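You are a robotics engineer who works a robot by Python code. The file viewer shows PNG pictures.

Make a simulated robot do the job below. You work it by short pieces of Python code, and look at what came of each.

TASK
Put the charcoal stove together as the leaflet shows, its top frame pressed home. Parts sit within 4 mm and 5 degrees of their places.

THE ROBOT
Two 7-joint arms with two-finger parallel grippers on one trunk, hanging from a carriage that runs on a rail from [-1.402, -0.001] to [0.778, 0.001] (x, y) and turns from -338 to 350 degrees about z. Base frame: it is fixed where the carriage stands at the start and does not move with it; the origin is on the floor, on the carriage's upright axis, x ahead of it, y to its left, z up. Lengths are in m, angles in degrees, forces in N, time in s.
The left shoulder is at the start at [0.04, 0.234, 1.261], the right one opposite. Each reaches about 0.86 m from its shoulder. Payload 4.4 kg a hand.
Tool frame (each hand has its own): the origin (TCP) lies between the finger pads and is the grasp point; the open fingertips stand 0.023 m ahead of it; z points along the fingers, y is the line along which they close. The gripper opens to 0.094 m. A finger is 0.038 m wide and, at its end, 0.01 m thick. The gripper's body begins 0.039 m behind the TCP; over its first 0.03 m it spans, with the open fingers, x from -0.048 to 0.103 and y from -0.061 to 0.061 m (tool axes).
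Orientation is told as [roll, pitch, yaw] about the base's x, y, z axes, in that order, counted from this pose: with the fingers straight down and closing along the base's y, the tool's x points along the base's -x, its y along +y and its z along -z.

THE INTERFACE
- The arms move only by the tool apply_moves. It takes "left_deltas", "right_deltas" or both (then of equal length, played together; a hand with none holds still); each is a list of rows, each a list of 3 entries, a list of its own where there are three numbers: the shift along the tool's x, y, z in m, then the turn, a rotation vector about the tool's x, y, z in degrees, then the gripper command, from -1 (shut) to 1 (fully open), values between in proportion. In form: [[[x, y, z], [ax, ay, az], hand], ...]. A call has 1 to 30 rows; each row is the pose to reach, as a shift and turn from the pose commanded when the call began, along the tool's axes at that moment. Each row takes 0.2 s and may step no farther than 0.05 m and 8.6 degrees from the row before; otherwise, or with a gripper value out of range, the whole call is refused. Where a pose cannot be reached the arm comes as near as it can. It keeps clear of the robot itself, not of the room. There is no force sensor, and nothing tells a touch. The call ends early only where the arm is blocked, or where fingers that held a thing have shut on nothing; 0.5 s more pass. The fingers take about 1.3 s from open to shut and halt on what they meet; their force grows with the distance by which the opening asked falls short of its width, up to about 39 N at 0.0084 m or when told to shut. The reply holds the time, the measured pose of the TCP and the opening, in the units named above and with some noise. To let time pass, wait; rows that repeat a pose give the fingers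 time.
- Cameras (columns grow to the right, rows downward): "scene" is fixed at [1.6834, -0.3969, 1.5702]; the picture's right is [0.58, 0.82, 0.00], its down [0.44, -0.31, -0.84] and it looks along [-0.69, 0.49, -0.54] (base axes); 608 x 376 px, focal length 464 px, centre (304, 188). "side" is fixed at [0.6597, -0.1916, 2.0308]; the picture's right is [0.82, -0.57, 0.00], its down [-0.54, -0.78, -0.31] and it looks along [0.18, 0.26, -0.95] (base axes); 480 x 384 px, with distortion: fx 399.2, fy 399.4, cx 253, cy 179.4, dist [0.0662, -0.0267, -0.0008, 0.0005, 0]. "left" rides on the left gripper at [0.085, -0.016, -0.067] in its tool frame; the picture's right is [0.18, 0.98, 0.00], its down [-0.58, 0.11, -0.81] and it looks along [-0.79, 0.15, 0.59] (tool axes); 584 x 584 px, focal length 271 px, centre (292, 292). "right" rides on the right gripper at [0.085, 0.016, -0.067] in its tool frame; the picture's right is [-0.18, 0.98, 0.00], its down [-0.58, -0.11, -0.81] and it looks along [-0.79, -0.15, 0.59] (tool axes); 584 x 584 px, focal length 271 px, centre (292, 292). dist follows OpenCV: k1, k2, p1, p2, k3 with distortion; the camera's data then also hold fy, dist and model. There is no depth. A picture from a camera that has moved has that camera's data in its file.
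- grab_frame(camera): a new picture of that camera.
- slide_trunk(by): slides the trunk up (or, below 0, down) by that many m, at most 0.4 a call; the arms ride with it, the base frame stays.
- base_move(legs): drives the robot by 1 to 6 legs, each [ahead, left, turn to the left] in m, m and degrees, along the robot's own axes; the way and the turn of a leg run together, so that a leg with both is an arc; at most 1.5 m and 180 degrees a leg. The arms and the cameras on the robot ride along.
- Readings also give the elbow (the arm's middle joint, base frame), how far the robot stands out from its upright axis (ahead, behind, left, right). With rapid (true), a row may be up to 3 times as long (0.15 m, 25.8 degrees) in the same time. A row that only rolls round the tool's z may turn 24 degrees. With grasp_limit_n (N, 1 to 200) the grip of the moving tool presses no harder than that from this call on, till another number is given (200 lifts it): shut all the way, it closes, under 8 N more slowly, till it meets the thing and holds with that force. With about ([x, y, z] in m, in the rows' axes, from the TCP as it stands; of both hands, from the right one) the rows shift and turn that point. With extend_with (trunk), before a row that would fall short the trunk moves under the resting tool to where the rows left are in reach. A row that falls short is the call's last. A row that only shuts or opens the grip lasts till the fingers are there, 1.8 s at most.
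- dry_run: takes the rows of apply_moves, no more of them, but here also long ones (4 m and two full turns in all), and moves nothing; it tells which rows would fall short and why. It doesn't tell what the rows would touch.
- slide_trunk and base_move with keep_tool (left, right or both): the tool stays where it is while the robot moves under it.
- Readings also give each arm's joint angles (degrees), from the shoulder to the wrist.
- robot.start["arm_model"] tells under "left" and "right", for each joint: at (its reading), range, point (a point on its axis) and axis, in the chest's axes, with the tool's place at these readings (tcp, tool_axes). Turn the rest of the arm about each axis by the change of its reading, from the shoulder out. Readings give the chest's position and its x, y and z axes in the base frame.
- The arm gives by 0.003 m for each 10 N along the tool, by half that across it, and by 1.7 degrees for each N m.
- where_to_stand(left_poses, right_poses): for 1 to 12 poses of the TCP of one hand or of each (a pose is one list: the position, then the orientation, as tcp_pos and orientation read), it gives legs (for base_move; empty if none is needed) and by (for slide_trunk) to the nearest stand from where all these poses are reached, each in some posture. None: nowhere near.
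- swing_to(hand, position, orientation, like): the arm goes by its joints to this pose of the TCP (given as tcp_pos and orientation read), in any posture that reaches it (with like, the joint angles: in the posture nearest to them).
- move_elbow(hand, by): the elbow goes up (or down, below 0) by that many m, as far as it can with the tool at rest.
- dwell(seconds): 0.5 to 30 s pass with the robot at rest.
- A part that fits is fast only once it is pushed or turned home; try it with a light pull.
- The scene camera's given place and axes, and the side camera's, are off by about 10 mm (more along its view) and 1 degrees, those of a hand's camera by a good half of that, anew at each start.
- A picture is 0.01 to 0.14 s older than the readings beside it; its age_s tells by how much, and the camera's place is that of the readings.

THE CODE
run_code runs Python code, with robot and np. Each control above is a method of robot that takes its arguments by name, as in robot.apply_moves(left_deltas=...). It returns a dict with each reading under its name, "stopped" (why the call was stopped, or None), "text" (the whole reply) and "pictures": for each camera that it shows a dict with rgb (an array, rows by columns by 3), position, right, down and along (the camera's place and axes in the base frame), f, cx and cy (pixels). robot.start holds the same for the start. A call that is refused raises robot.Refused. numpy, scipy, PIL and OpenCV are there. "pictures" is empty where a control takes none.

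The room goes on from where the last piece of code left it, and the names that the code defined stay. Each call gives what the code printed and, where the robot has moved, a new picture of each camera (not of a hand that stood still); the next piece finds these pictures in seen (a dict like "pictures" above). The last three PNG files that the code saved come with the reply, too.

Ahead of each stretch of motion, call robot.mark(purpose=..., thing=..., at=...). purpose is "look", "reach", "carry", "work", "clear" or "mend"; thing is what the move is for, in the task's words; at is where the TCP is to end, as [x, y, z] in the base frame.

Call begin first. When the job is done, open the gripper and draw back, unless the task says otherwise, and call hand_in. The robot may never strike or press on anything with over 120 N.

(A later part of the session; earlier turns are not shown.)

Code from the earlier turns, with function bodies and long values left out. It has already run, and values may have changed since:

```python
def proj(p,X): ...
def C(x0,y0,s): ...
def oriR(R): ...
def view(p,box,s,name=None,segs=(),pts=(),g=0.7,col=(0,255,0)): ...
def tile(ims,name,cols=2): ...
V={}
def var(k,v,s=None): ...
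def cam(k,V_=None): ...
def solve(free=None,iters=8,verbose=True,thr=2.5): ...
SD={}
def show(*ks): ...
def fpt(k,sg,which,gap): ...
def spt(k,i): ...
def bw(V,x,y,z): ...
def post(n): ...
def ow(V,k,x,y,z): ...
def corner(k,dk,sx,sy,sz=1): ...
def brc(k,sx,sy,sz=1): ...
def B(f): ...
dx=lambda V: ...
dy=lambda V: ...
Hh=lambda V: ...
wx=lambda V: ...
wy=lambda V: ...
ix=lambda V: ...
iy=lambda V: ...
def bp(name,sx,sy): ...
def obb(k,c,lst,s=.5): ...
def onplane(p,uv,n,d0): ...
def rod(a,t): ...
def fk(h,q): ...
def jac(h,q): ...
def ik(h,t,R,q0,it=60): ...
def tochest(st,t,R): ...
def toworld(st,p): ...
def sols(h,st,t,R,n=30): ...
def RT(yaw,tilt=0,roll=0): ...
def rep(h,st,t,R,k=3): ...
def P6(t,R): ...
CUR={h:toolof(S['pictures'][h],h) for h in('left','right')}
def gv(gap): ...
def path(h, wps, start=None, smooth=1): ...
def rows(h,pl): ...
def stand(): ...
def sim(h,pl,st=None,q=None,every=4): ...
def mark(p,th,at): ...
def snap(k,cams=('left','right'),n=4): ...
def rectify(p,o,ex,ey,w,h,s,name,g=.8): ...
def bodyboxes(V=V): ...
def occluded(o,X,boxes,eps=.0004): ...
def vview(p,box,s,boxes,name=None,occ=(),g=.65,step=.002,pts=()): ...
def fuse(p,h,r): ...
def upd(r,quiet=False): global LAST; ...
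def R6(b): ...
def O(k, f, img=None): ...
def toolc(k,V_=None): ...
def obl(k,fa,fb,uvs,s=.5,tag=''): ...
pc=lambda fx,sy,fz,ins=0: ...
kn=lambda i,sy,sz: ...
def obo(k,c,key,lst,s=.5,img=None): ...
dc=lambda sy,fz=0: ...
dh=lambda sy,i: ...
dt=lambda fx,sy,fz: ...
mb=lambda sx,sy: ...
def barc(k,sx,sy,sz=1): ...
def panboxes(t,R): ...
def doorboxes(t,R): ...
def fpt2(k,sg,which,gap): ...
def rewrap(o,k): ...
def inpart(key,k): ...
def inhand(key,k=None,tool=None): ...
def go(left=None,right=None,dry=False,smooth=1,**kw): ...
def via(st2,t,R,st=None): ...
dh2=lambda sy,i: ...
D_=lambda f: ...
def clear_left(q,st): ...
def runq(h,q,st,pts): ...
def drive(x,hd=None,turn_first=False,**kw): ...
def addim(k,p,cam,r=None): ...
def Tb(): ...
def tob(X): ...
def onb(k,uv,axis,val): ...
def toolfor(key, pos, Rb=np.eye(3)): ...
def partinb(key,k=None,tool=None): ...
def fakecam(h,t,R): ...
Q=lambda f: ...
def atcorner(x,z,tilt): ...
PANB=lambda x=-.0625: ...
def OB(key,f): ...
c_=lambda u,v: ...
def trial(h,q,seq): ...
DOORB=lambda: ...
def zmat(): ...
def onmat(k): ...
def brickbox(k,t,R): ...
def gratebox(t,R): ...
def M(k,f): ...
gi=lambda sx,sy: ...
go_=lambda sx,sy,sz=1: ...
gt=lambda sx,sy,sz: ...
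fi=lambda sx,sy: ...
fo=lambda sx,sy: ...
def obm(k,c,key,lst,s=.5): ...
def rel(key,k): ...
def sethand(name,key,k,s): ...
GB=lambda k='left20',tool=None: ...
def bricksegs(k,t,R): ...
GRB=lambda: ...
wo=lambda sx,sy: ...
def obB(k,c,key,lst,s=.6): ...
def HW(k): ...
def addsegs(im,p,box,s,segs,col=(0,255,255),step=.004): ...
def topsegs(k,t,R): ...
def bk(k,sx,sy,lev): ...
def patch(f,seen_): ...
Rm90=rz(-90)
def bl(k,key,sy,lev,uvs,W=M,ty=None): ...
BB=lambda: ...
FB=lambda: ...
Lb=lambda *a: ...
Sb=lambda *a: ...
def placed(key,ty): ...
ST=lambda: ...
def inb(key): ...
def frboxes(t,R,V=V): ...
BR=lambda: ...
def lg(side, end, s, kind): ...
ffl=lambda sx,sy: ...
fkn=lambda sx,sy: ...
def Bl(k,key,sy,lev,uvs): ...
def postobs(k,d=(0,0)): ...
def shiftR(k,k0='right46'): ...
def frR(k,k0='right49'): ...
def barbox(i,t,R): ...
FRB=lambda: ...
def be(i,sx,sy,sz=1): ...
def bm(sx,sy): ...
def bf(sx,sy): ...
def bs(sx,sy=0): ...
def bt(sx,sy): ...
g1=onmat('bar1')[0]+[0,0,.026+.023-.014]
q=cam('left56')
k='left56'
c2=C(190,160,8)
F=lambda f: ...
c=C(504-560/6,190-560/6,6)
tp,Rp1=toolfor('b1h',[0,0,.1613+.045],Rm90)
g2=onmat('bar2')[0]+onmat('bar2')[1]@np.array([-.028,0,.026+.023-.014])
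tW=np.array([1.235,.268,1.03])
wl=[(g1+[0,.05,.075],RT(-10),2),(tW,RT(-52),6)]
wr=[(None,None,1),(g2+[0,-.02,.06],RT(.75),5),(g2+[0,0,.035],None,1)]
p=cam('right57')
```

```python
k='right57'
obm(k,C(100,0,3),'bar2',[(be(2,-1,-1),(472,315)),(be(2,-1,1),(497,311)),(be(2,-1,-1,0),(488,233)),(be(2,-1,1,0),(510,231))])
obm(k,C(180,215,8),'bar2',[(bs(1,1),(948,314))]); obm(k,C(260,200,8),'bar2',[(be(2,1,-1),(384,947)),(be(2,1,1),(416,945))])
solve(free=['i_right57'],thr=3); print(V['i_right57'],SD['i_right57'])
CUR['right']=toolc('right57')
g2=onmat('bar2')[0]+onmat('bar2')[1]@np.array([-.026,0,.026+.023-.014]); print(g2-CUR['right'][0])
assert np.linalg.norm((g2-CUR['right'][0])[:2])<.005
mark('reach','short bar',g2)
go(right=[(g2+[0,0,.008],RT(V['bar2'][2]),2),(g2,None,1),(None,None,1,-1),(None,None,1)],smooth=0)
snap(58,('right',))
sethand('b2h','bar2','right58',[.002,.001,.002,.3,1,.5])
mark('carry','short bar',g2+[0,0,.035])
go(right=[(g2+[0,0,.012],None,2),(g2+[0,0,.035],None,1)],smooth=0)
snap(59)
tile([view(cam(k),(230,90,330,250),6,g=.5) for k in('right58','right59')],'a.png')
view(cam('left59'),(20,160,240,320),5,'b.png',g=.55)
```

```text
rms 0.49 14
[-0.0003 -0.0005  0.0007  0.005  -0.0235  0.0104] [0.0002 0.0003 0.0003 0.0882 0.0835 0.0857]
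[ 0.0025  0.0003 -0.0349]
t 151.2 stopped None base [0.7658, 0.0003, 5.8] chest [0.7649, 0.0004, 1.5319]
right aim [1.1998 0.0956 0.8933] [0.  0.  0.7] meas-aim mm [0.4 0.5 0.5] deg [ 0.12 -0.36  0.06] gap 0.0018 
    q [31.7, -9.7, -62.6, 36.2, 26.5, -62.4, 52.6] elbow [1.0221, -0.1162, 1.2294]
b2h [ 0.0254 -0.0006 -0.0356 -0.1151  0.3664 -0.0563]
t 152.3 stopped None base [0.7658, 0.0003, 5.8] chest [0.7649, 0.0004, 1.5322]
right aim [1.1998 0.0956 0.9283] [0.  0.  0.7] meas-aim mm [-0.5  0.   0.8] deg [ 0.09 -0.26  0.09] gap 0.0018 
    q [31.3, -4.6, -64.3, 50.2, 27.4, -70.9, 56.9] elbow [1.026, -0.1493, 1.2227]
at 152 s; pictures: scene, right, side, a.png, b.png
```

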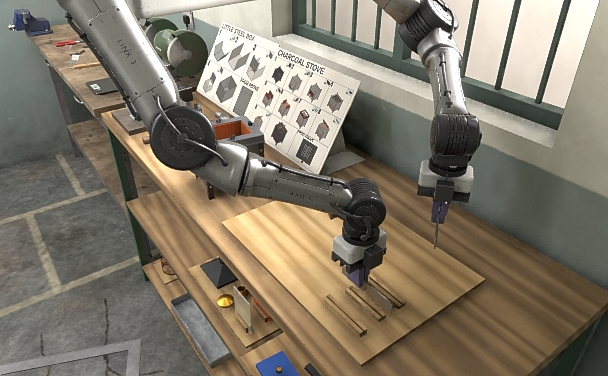

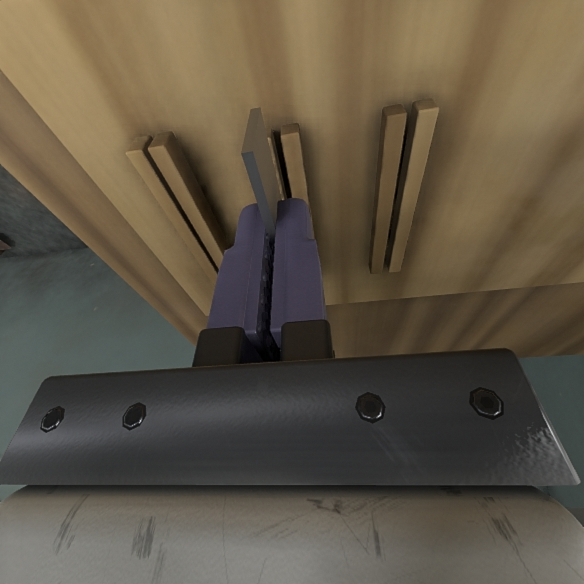

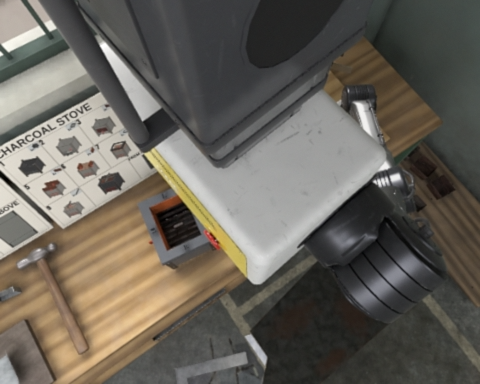

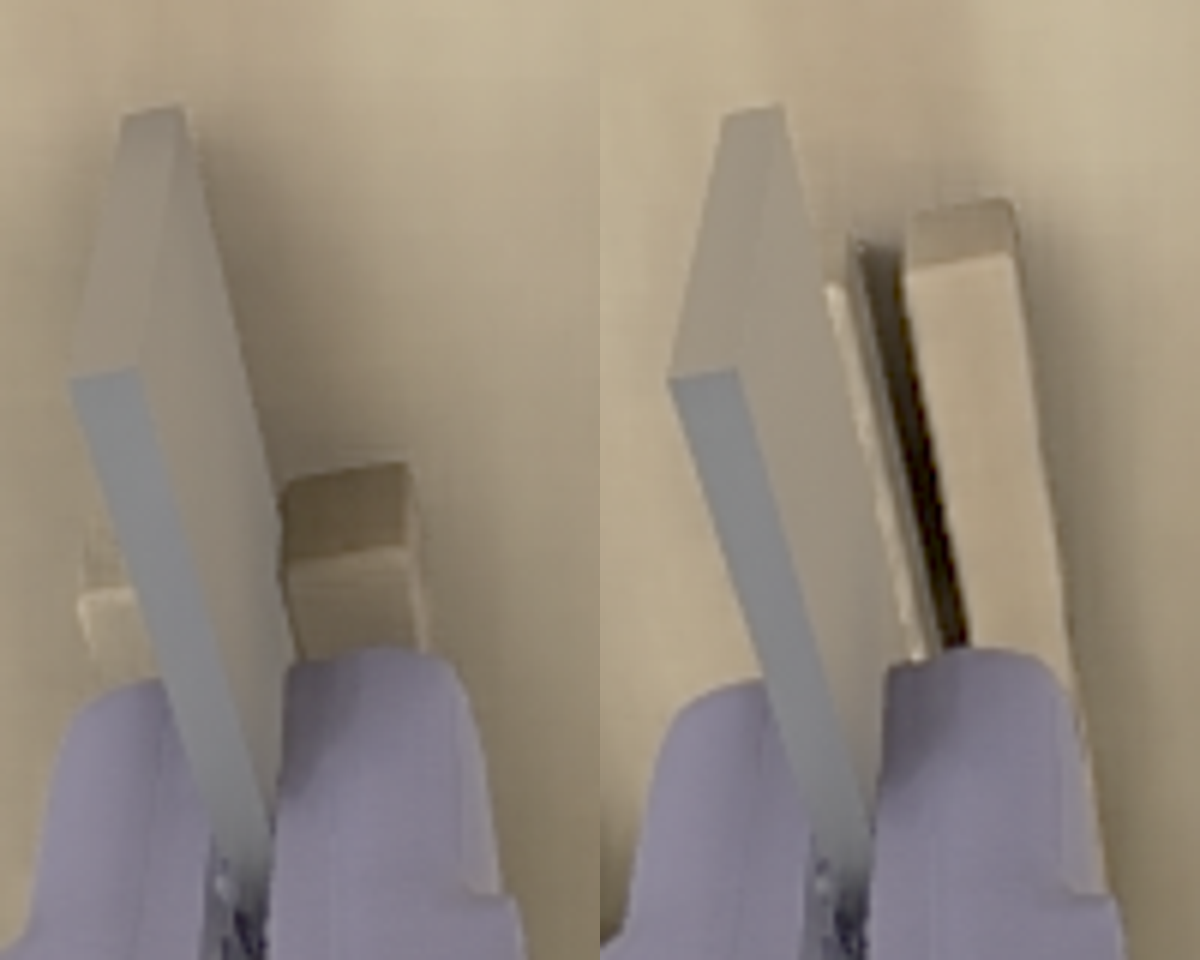

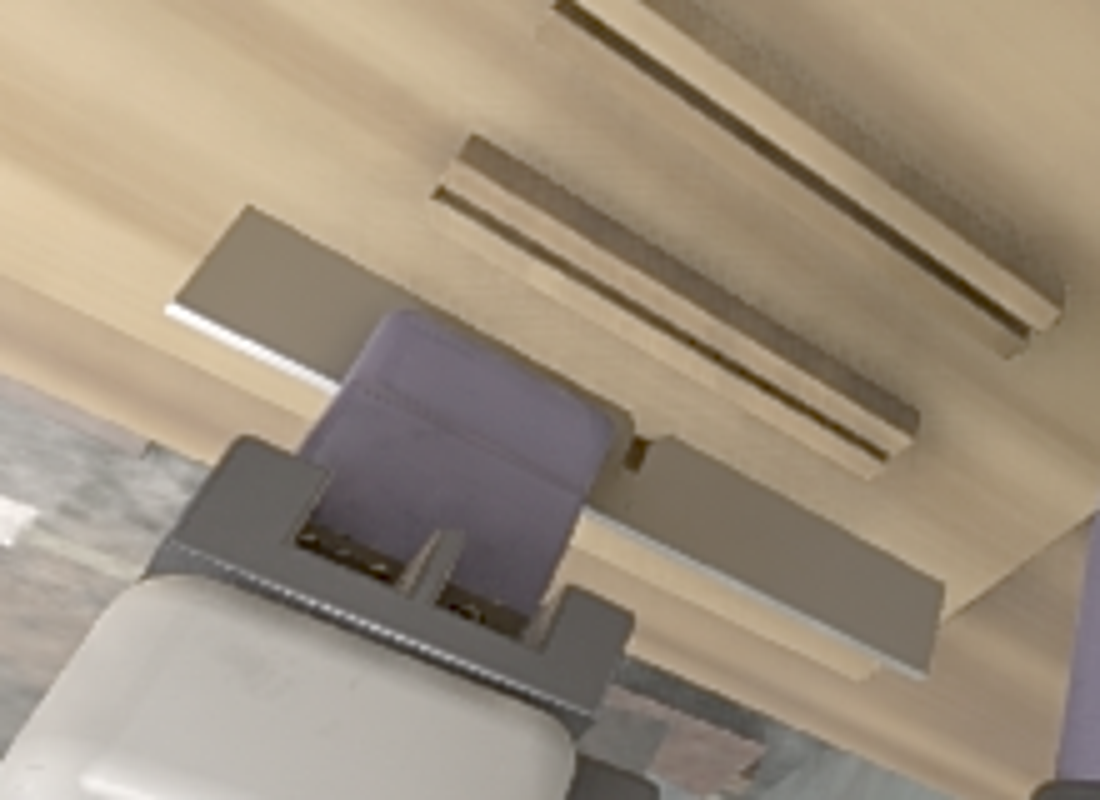

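```python
k='right59'; c=C(130,90,6); F=lambda f:O('b2h',f,'right59')
obo(k,c,'b2h',[(be(2,-1,-1),(668,380)),(be(2,-1,1),(738,369)),(be(2,-1,-1,0),(724,116)),(be(2,-1,1,0),(783,104))],img=k)
obl(k,F(be(2,-1,-1)),F(be(2,1,-1)),[c(762,675)],.5,'b2'); obl(k,F(be(2,-1,1)),F(be(2,1,1)),[c(850,740)],.5,'b2'); obl(k,F(be(2,-1,1,0)),F(be(2,1,1,0)),[c(905,650)],.5,'b2')
solve(free=['b2h'],thr=3); print(V['b2h'],SD['b2h'])
zt=.1613
stC=(.29,5.8,stand()[2])
tp,Rp1=toolfor('b1h',[0,0,zt+.03],Rm90); tq,Rq=toolfor('b2h',[0,0,zt+.04]); print(tp,tq,oriR(Rq))
tL,RL=via(stC,tp,Rp1); tR,RR=via(stC,np.array([.60,-.095,1.085]),Rq); print(tL,tR)
wl=[(None,None,1),(tL,RL,8)]
wr=[(g2+[-.02,-.05,.09],None,2),(tR,RR,5)]
go(wl,wr,dry=True)
q=sim('right',path('right',wr),every=99)
for t in(tq,tq-[0,0,.04]): q,ok=ik('right',*tochest(stC,t,Rq),q); print(ok,q.round(0))
```

```text
rms 0.67 11
[ 0.0262 -0.0004 -0.0349 -0.1263  0.5424 -0.1954] [0.0004 0.0004 0.0014 0.2227 0.365  0.2651]
[0.6337 0.1088 1.0771] [0.6077 0.1135 1.0864] [ 0.1245 -0.5428 -8.8513]
[1.1095 0.1088 1.0771] [ 1.0758 -0.095   1.085 ]
left 10 max step 0.026 5.9
   left 3 True [1.196 0.22  1.045] [ 45.  36. -80.  93.  53. -75. -13.] [0.99 0.45 1.31]
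   left 7 True [1.133 0.139 1.068] [ 46.  32. -87. 106.  49. -81. -20.] [1.01 0.43 1.3 ]
   left 9 True [1.109 0.109 1.077] [ 47.  29. -90. 109.  47. -83. -23.] [1.01 0.42 1.3 ]
right 10 max step 0.04 1.9
   right 3 True [1.149 0.003 1.014] [ 24.  16. -62.  92.  28. -90.  67.] [ 1.   -0.29  1.2 ]
   right 7 True [ 1.076 -0.095  1.085] [  15.   32.  -57.  121.   29. -100.   78.] [ 0.95 -0.39  1.22]
   right 9 True [ 1.076 -0.095  1.085] [  15.   32.  -57.  121.   29. -100.   78.] [ 0.95 -0.39  1.22]
every row is in reach
   right 7 True [ 1.076 -0.095  1.085] [  15.   32.  -57.  121.   29. -100.   78.] [ 0.95 -0.39  1.22]
True [  23.    2.  -65.   97.   22. -105.   84.]
True [ 22.   2. -66.  91.  21. -98.  83.]
at 152 s; pictures: scene, side
```

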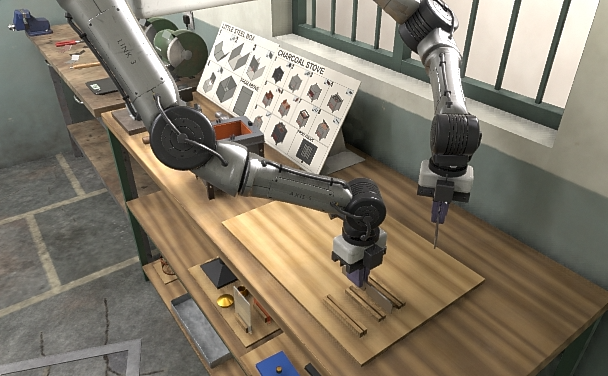

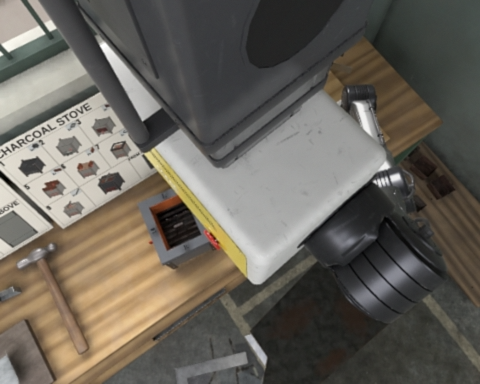

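```python
mark('carry','long bar',toolfor('b1h',[0,0,zt],Rm90)[0])
go(wl,wr)
drive(.29)
snap(60)
var('frb',np.array([0,0,.1408,0,0,-90.]),np.array([.0004,.0004,.0005,.1,.1,.2]))
def lugboxes(t,R):
    L_=V['lug']; o=[]; h=V['frd'][2]
    for ax in(0,1):
        for sg in(-1,1):
            for s in(-1,1):
                a=[sg*(V['frd'][ax]-L_[0]),s*L_[2],h]; b=[sg*(V['frd'][ax]-L_[1]),s*L_[5],h+L_[4]]
                if ax: a=[a[1],a[0],a[2]]; b=[b[1],b[0],b[2]]
                o.append((np.minimum(a,b),np.maximum(a,b),t,R))
    return o
print(partinb('b1h','left60'))
vview(cam('left60'),(0,0,584,380),2,frboxes(*inb('frb'))+lugboxes(*inb('frb'))+barbox(1,*inhand('b1h','left60')),'a.png',step=.004)
```

```text
t 154.6 stopped None base [0.7658, 0.0003, 5.8] chest [0.7638, 0.0009, 1.5316]
left aim [1.1095 0.1088 1.0771] [ -0.1  -0.3 -99.2] meas-aim mm [-1.5 -0.6  0.2] deg [ 0.03 -0.14 -0.22] gap 0.0026 
    q [46.2, 28.9, -89.0, 109.3, 47.0, -83.9, -22.9] elbow [1.0086, 0.4144, 1.2927]
right aim [ 1.0758 -0.095   1.085 ] [ 0.1 -0.5 -8.9] meas-aim mm [-0.9  0.2 -0.4] deg [ 0.12 -0.27 -0.09] gap 0.0018 
    q [14.2, 32.0, -56.4, 121.5, 29.1, -100.0, 78.2] elbow [0.9443, -0.3942, 1.2135]
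left [0.6324 0.1079 1.0765] [  0.02  -0.17 -99.41] read [0.6315, 0.1089, 1.0759] gap 0.0026 
    q [46.2, 28.9, -89.0, 109.2, 47.1, -83.9, -22.9] elbow [0.5352, 0.4174, 1.2935]
right [ 0.5996 -0.0945  1.0848] [ 0.3  -0.79 -9.07] read [0.6, -0.0939, 1.0842] gap 0.0018 
    q [14.2, 32.0, -56.4, 121.5, 29.1, -99.9, 78.2] elbow [0.4649, -0.3949, 1.2119]
t 157.7 stopped None base [0.287, 0.0037, 5.7] chest [0.2884, 0.0002, 1.5307]
(array([-0.0011, -0.001 ,  0.1906]), array([  0.1278,   0.095 , -90.1691]))
at 158 s; pictures: scene, right, left, side, a.png
```

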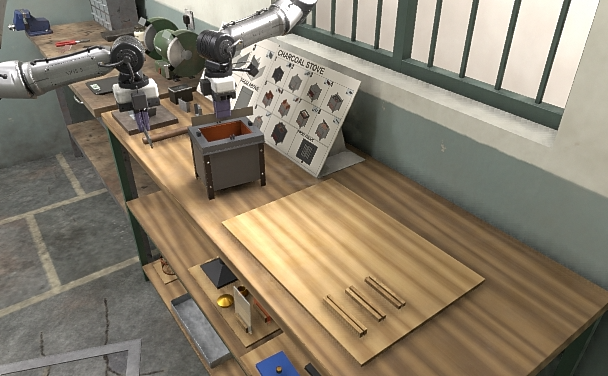

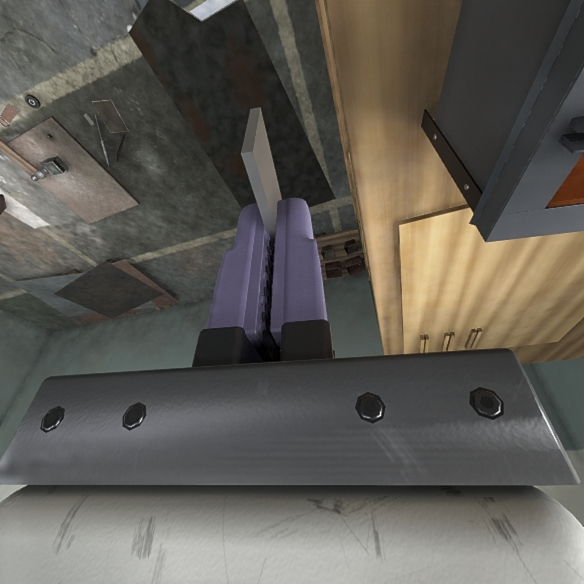

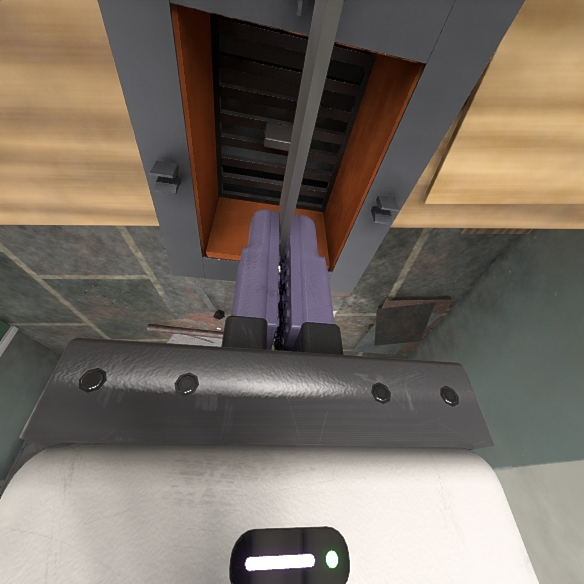

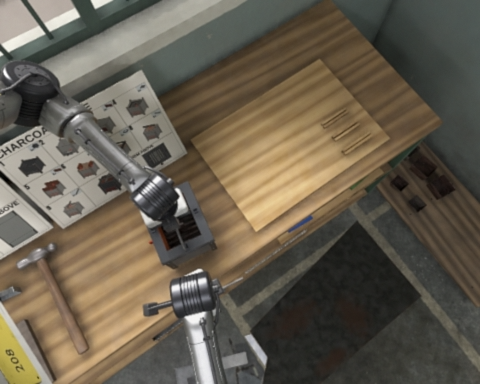

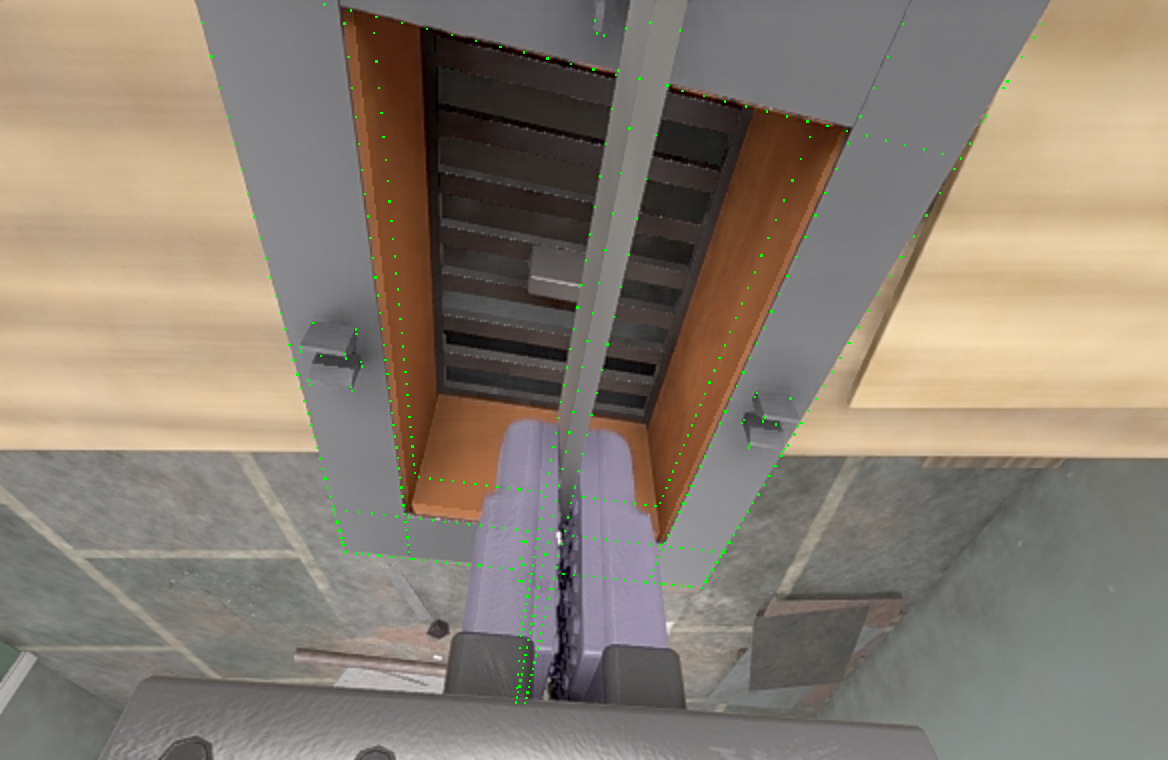

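```python
p=cam('left60')
tile([view(p,b,8,g=.5) for b in[(150,0,200,50),(400,40,450,90),(140,150,190,200),(360,185,410,235),(165,240,215,290),(315,255,365,305)]],'a.png',cols=3)
```

```text
at 158 s; pictures: a.png
```

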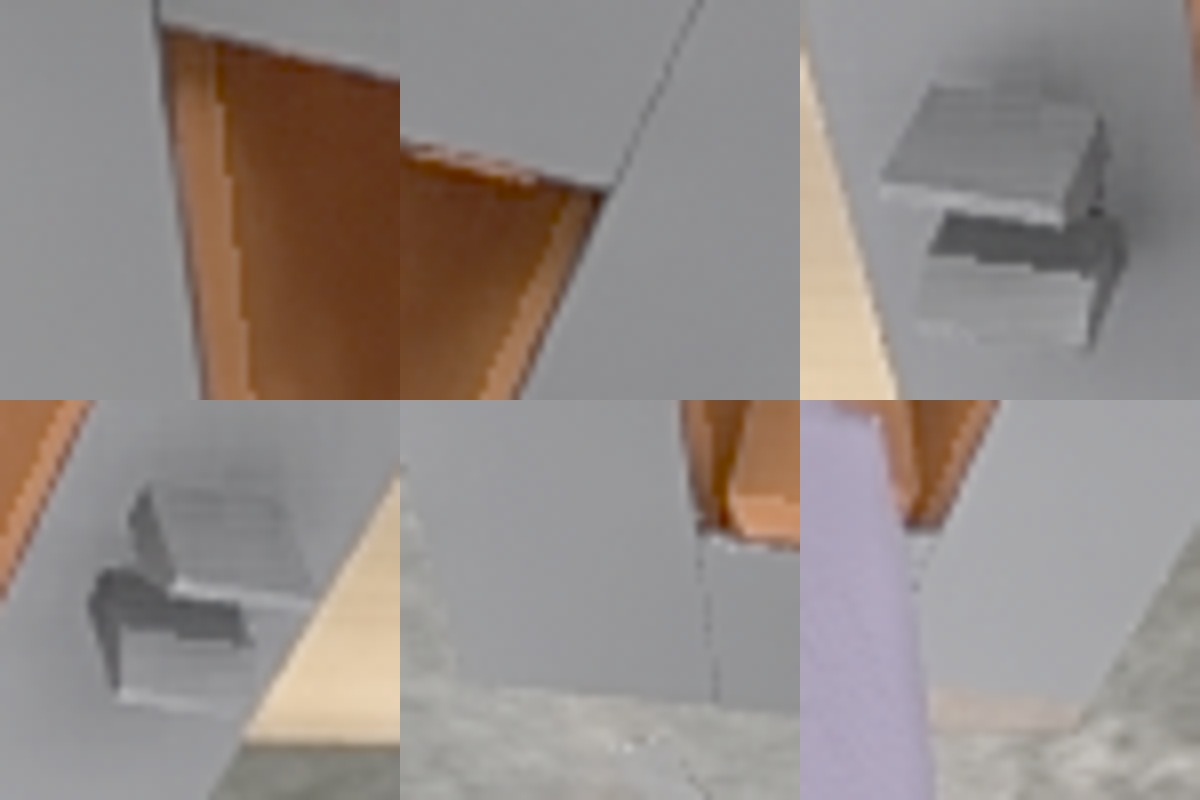

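```python
k='left60'
obB(k,C(150,0,8),'frb',[(fi(-1,-1),(160,22))]); obB(k,C(350,40,8),'frb',[(fi(-1,1),(612,190))])
obB(k,C(40,150,8),'frb',[(lg('y-',0,-1,'wb'),(932,85)),(lg('y-',1,-1,'wb'),(1100,107)),(lg('y-',0,-1,'wt'),(880,183)),(lg('y-',1,1,'wt'),(1087,352)),(lg('y-',1,1,'wb'),(1128,258))])
obB(k,C(360,135,8),'frb',[(lg('y+',1,-1,'wb'),(150,482)),(lg('y+',0,-1,'wb'),(275,497)),(lg('y+',1,1,'wb'),(88,605)),(lg('y+',1,1,'wt'),(116,700))])
obB(k,C(115,190,8),'frb',[(fi(1,-1),(698,535))]); obB(k,C(215,205,8),'frb',[(fi(1,1),(940,533))])
solve(free=['i_left60'],thr=2.5); print(V['i_left60'],SD['i_left60']); print(partinb('b1h','left60'))
```

```text
rms 0.63 26
[ 0.0002  0.0006 -0.     -0.056  -0.0727  0.0805] [0.0003 0.0003 0.0002 0.0911 0.0824 0.0712]
(array([-0.0009, -0.0013,  0.1912]), array([  0.1597,   0.0439, -90.2753]))
at 158 s; pictures: none, as the robot has not moved
```

```python
CUR['left']=toolc('left60')
go([(*toolfor('b1h',[0,0,zt+.016],Rm90),1),(*toolfor('b1h',[0,0,zt+.0003],Rm90),4)],smooth=0)
snap(61)
p=cam('left61'); print(partinb('b1h','left61'))
vview(p,(0,0,584,380),2,frboxes(*inb('frb'))+lugboxes(*inb('frb'))+barbox(1,*inhand('b1h','left61')),'a.png',step=.004)
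def crops(k,fs,name,r=25,s=8,cols=3,g=.5):
    p=cam(k); bs_=[]
    for f in fs:
        u,v=proj(p,f(V))[0].round().astype(int); u=int(np.clip(u,r,584-r)); v=int(np.clip(v,r,584-r)); bs_.append((u-r,v-r,u+r,v+r))
    tile([view(p,b,s,g=g) for b in bs_],name,cols=cols)
    return [C(b[0]-(i%cols)*2*r,b[1]-(i//cols)*2*r,s) for i,b in enumerate(bs_)]
FF=lambda f:OB('frb',f)
cs=crops('left61',[FF(fi(-1,-1)),FF(fi(-1,1)),FF(lg('y-',0,-1,'sm')),FF(lg('y+',0,-1,'sm')),FF(fi(1,-1)),FF(fi(1,1))],'b.png')
vview(cam('right61'),(464,90,584,260),6,frboxes(*inb('frb'))+barbox(1,*inhand('b1h','left61')),'c.png',step=.002)
```

```text
t 159.1 stopped None base [0.2865, 0.0037, 5.7] chest [0.2881, 0.0001, 1.5307]
left aim [0.6337 0.1088 1.0474] [ -0.1  -0.3 -99.2] meas-aim mm [-0.9 -0.4 -0.8] deg [ 0.02 -0.15 -0.16] gap 0.0026 
    q [44.3, 28.1, -89.9, 104.8, 45.2, -80.4, -24.6] elbow [0.529, 0.4082, 1.2834]
(array([-0.0007, -0.0005,  0.1608]), array([  0.1485,   0.0468, -90.1608]))
at 159 s; pictures: scene, left, side, a.png, b.png, c.png
```

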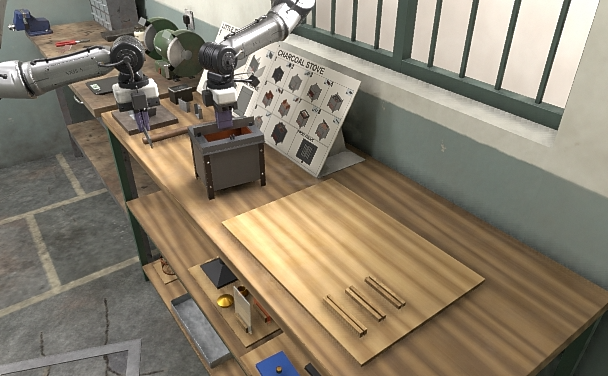

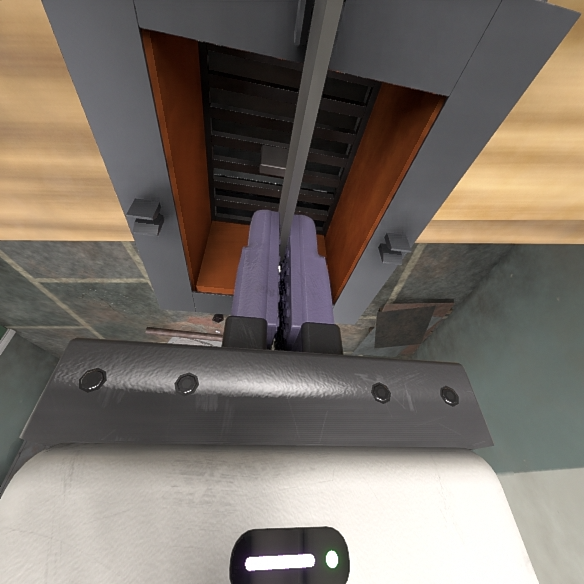

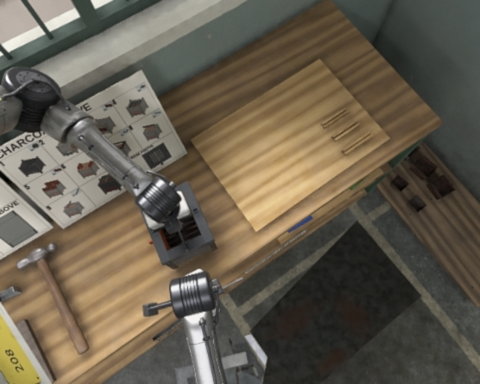

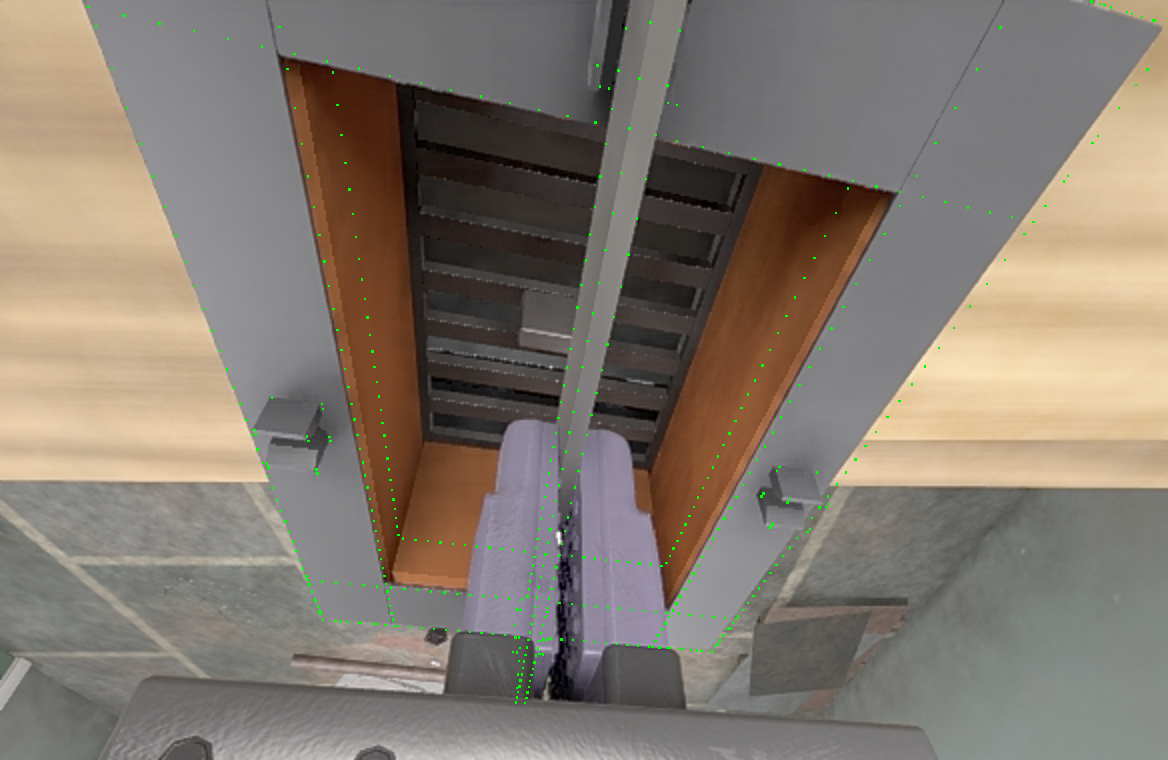

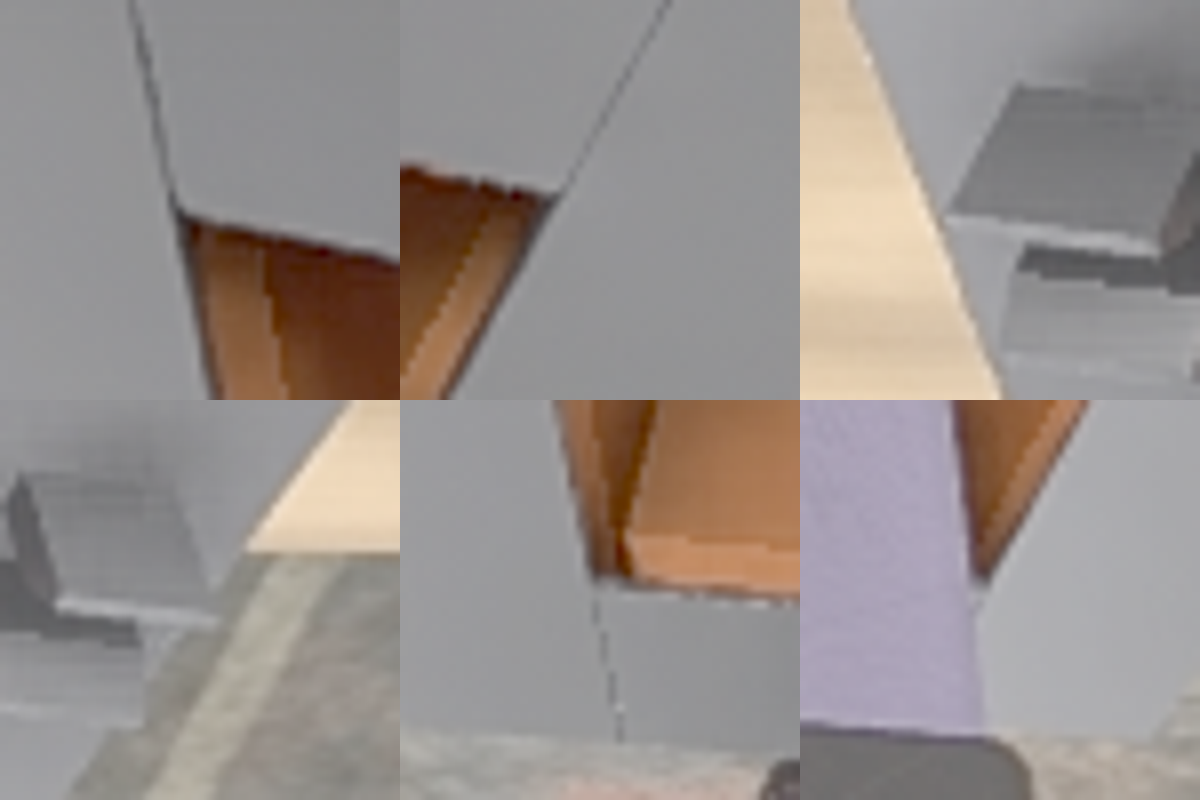

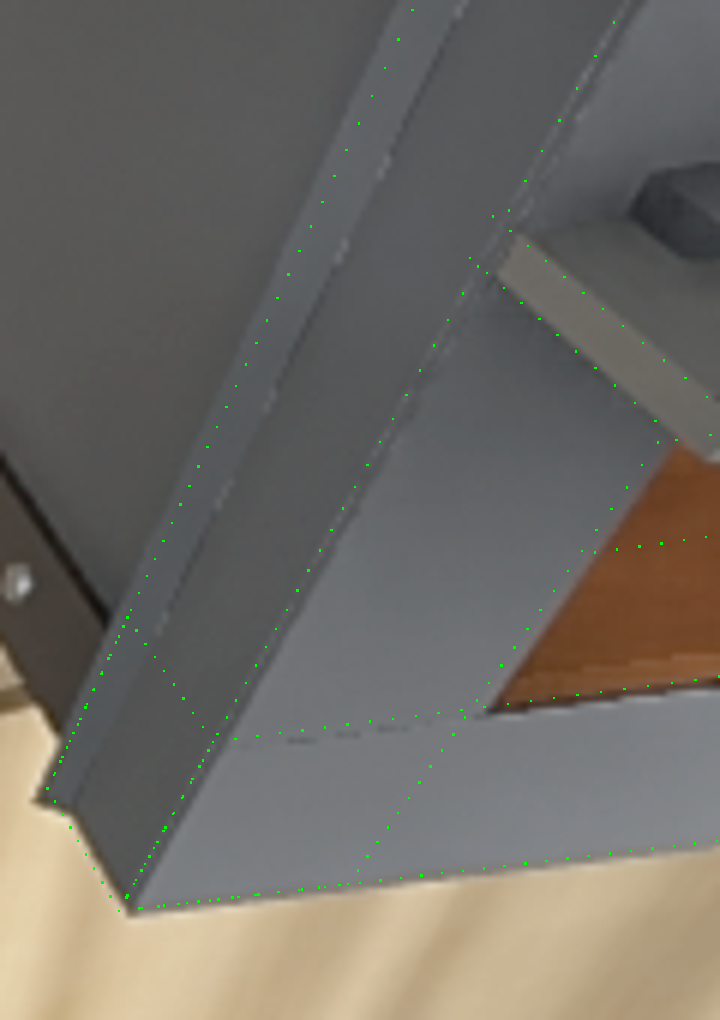

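```python
k='left61'
obB(k,cs[0],'frb',[(fi(-1,-1),(175,208))]); obB(k,cs[1],'frb',[(fi(-1,1),(562,197))])
obB(k,cs[2],'frb',[(lg('y-',0,-1,'wb'),(1017,82)),(lg('y-',0,-1,'wt'),(948,211))])
obB(k,cs[3],'frb',[(lg('y+',1,-1,'wb'),(22,472)),(lg('y+',1,-1,'wt'),(60,598))])
obB(k,cs[4],'frb',[(fi(1,-1),(591,584))]); obB(k,cs[5],'frb',[(fi(1,1),(988,588))]); obB(k,C(0,0,2),'frb',[(fo(-1,1),(1162,29))])
solve(free=['i_left61'],thr=2.5); print(partinb('b1h','left61'))
t0=CUR['left'][0]; tE=np.array([.70,.285,1.12])
wl=[(t0+[0,0,.025],None,1),(t0+[0.005,0.03,.055],None,1),(tE,None,4)]
tq,Rq=toolfor('b2h',[0,0,zt+.034])
wr=[(None,None,3),(tq+[0,-.04,.008],None,4),(tq,Rq,1)]
go(wl,wr,dry=True)
```

```text
rms 0.76 18
(array([0.0003, 0.    , 0.1618]), array([  0.1753,   0.0311, -90.2116]))
left 9 max step 0.04 0.0
   left 3 True [0.662 0.194 1.109] [ 50.  41. -86. 112.  54. -81. -32.] [0.52 0.48 1.34]
   left 7 True [0.7   0.285 1.12 ] [ 53.  49. -83. 106.  61. -76. -46.] [0.49 0.52 1.37]
   left 8 True [0.7   0.285 1.12 ] [ 53.  49. -83. 106.  61. -76. -46.] [0.49 0.52 1.37]
right 9 max step 0.042 0.2
   right 3 True [ 0.601 -0.074  1.085] [  16.   28.  -58.  120.   28. -102.   79.] [ 0.47 -0.37  1.21]
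   right 7 True [0.608 0.094 1.084] [  23.    4.  -64.  100.   22. -105.   83.] [ 0.51 -0.21  1.19]
   right 8 True [0.608 0.114 1.08 ] [  23.    1.  -65.   96.   22. -104.   83.] [ 0.51 -0.19  1.19]
every row is in reach
at 159 s; pictures: scene, side
```

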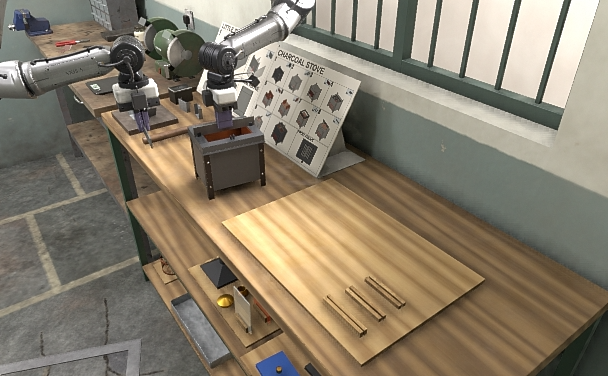

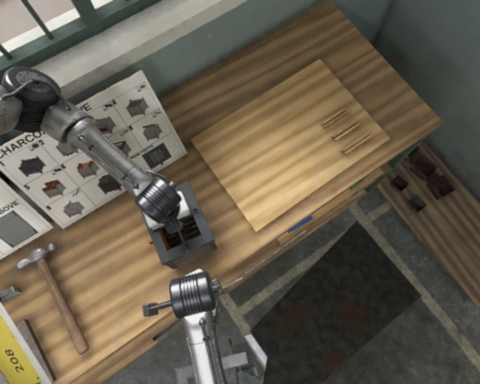

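```python
tE=np.array([.785,.24,1.095])
wl=[(t0+[0,0,.022],None,1),(t0+[0.02,0.02,.045],None,1),(tE,None,4)]
sim('left',path('left',wl),every=2)
mark('clear','long bar',tE)
go([(t0-[0,0,.0004],None,1,gv(.024))],smooth=0)
go(wl)
mark('carry','short bar',toolfor('b2h',[0,0,zt])[0])
go(right=[(tq+[0,-.03,.006],None,4),(tq,Rq,1)])
snap(62)
var('b1b',np.array([0,0,zt,0,0,-90.]),np.array([.0004,.001,.0003,2,.1,.2]))
TOP=lambda:frboxes(*inb('frb'))+lugboxes(*inb('frb'))+barbox(1,*inb('b1b'))
print(partinb('b2h','right62'))
vview(cam('right62'),(0,0,584,380),2,TOP()+barbox(2,*inhand('b2h','right62')),'a.png',step=.004)
cs=crops('right62',[FF(fi(1,-1)),FF(fi(-1,-1)),FF(fi(1,1)),FF(fi(-1,1)),OB('b1b',be(1,1,0,.5)),OB('b1b',be(1,-1,0,.5))],'b.png',r=33,s=6)
vview(cam('left62'),(0,150,260,380),4.5,TOP()+barbox(2,*inhand('b2h','right62')),'c.png',step=.004)
```

```text
left 1 True [0.644 0.119 1.081] [ 47.  30. -88. 108.  49. -83. -25.] [0.54 0.42 1.3 ]
   left 3 True [0.703 0.17  1.093] [ 51.  34. -85. 102.  55. -80. -35.] [0.54 0.45 1.33]
   left 5 True [0.769 0.226 1.095] [ 55.  35. -83.  90.  61. -77. -48.] [0.55 0.45 1.35]
   left 6 True [0.785 0.24  1.095] [ 56.  35. -82.  86.  63. -76. -52.] [0.55 0.45 1.35]
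t 159.8 stopped None base [0.2865, 0.0037, 5.7] chest [0.2881, 0.0001, 1.5307]
left aim [0.6337 0.1088 1.047 ] [ -0.1  -0.3 -99.2] meas-aim mm [-0.9 -0.6 -0.4] deg [ 0.02 -0.16 -0.16] gap 0.0237 
    q [44.3, 28.1, -89.9, 104.8, 45.2, -80.4, -24.6] elbow [0.529, 0.4082, 1.2834]
t 161.7 stopped None base [0.2865, 0.0037, 5.7] chest [0.2881, 0.0001, 1.5307]
left aim [0.785 0.24  1.095] [ -0.1  -0.3 -99.2] meas-aim mm [-0.7  0.1 -0.3] deg [-0.06 -0.06 -0.18] gap 0.0237 
    q [54.8, 34.7, -81.5, 86.5, 62.0, -76.3, -52.3] elbow [0.5508, 0.4533, 1.345]
t 163.3 stopped None base [0.2865, 0.0037, 5.7] chest [0.2881, -0.0, 1.5304]
right aim [0.6077 0.1135 1.0804] [ 0.1 -0.5 -8.9] meas-aim mm [-1.7 -0.8 -1.4] deg [ 0.13 -0.32 -0.2 ] gap 0.0018 
    q [22.6, 1.7, -65.0, 96.7, 21.1, -103.8, 83.4] elbow [0.508, -0.1944, 1.1867]
(array([-0.0014, -0.001 ,  0.194 ]), array([ 0.1833, -0.2923, -0.2037]))
at 163 s; pictures: scene, right, left, side, a.png, b.png, c.png
```

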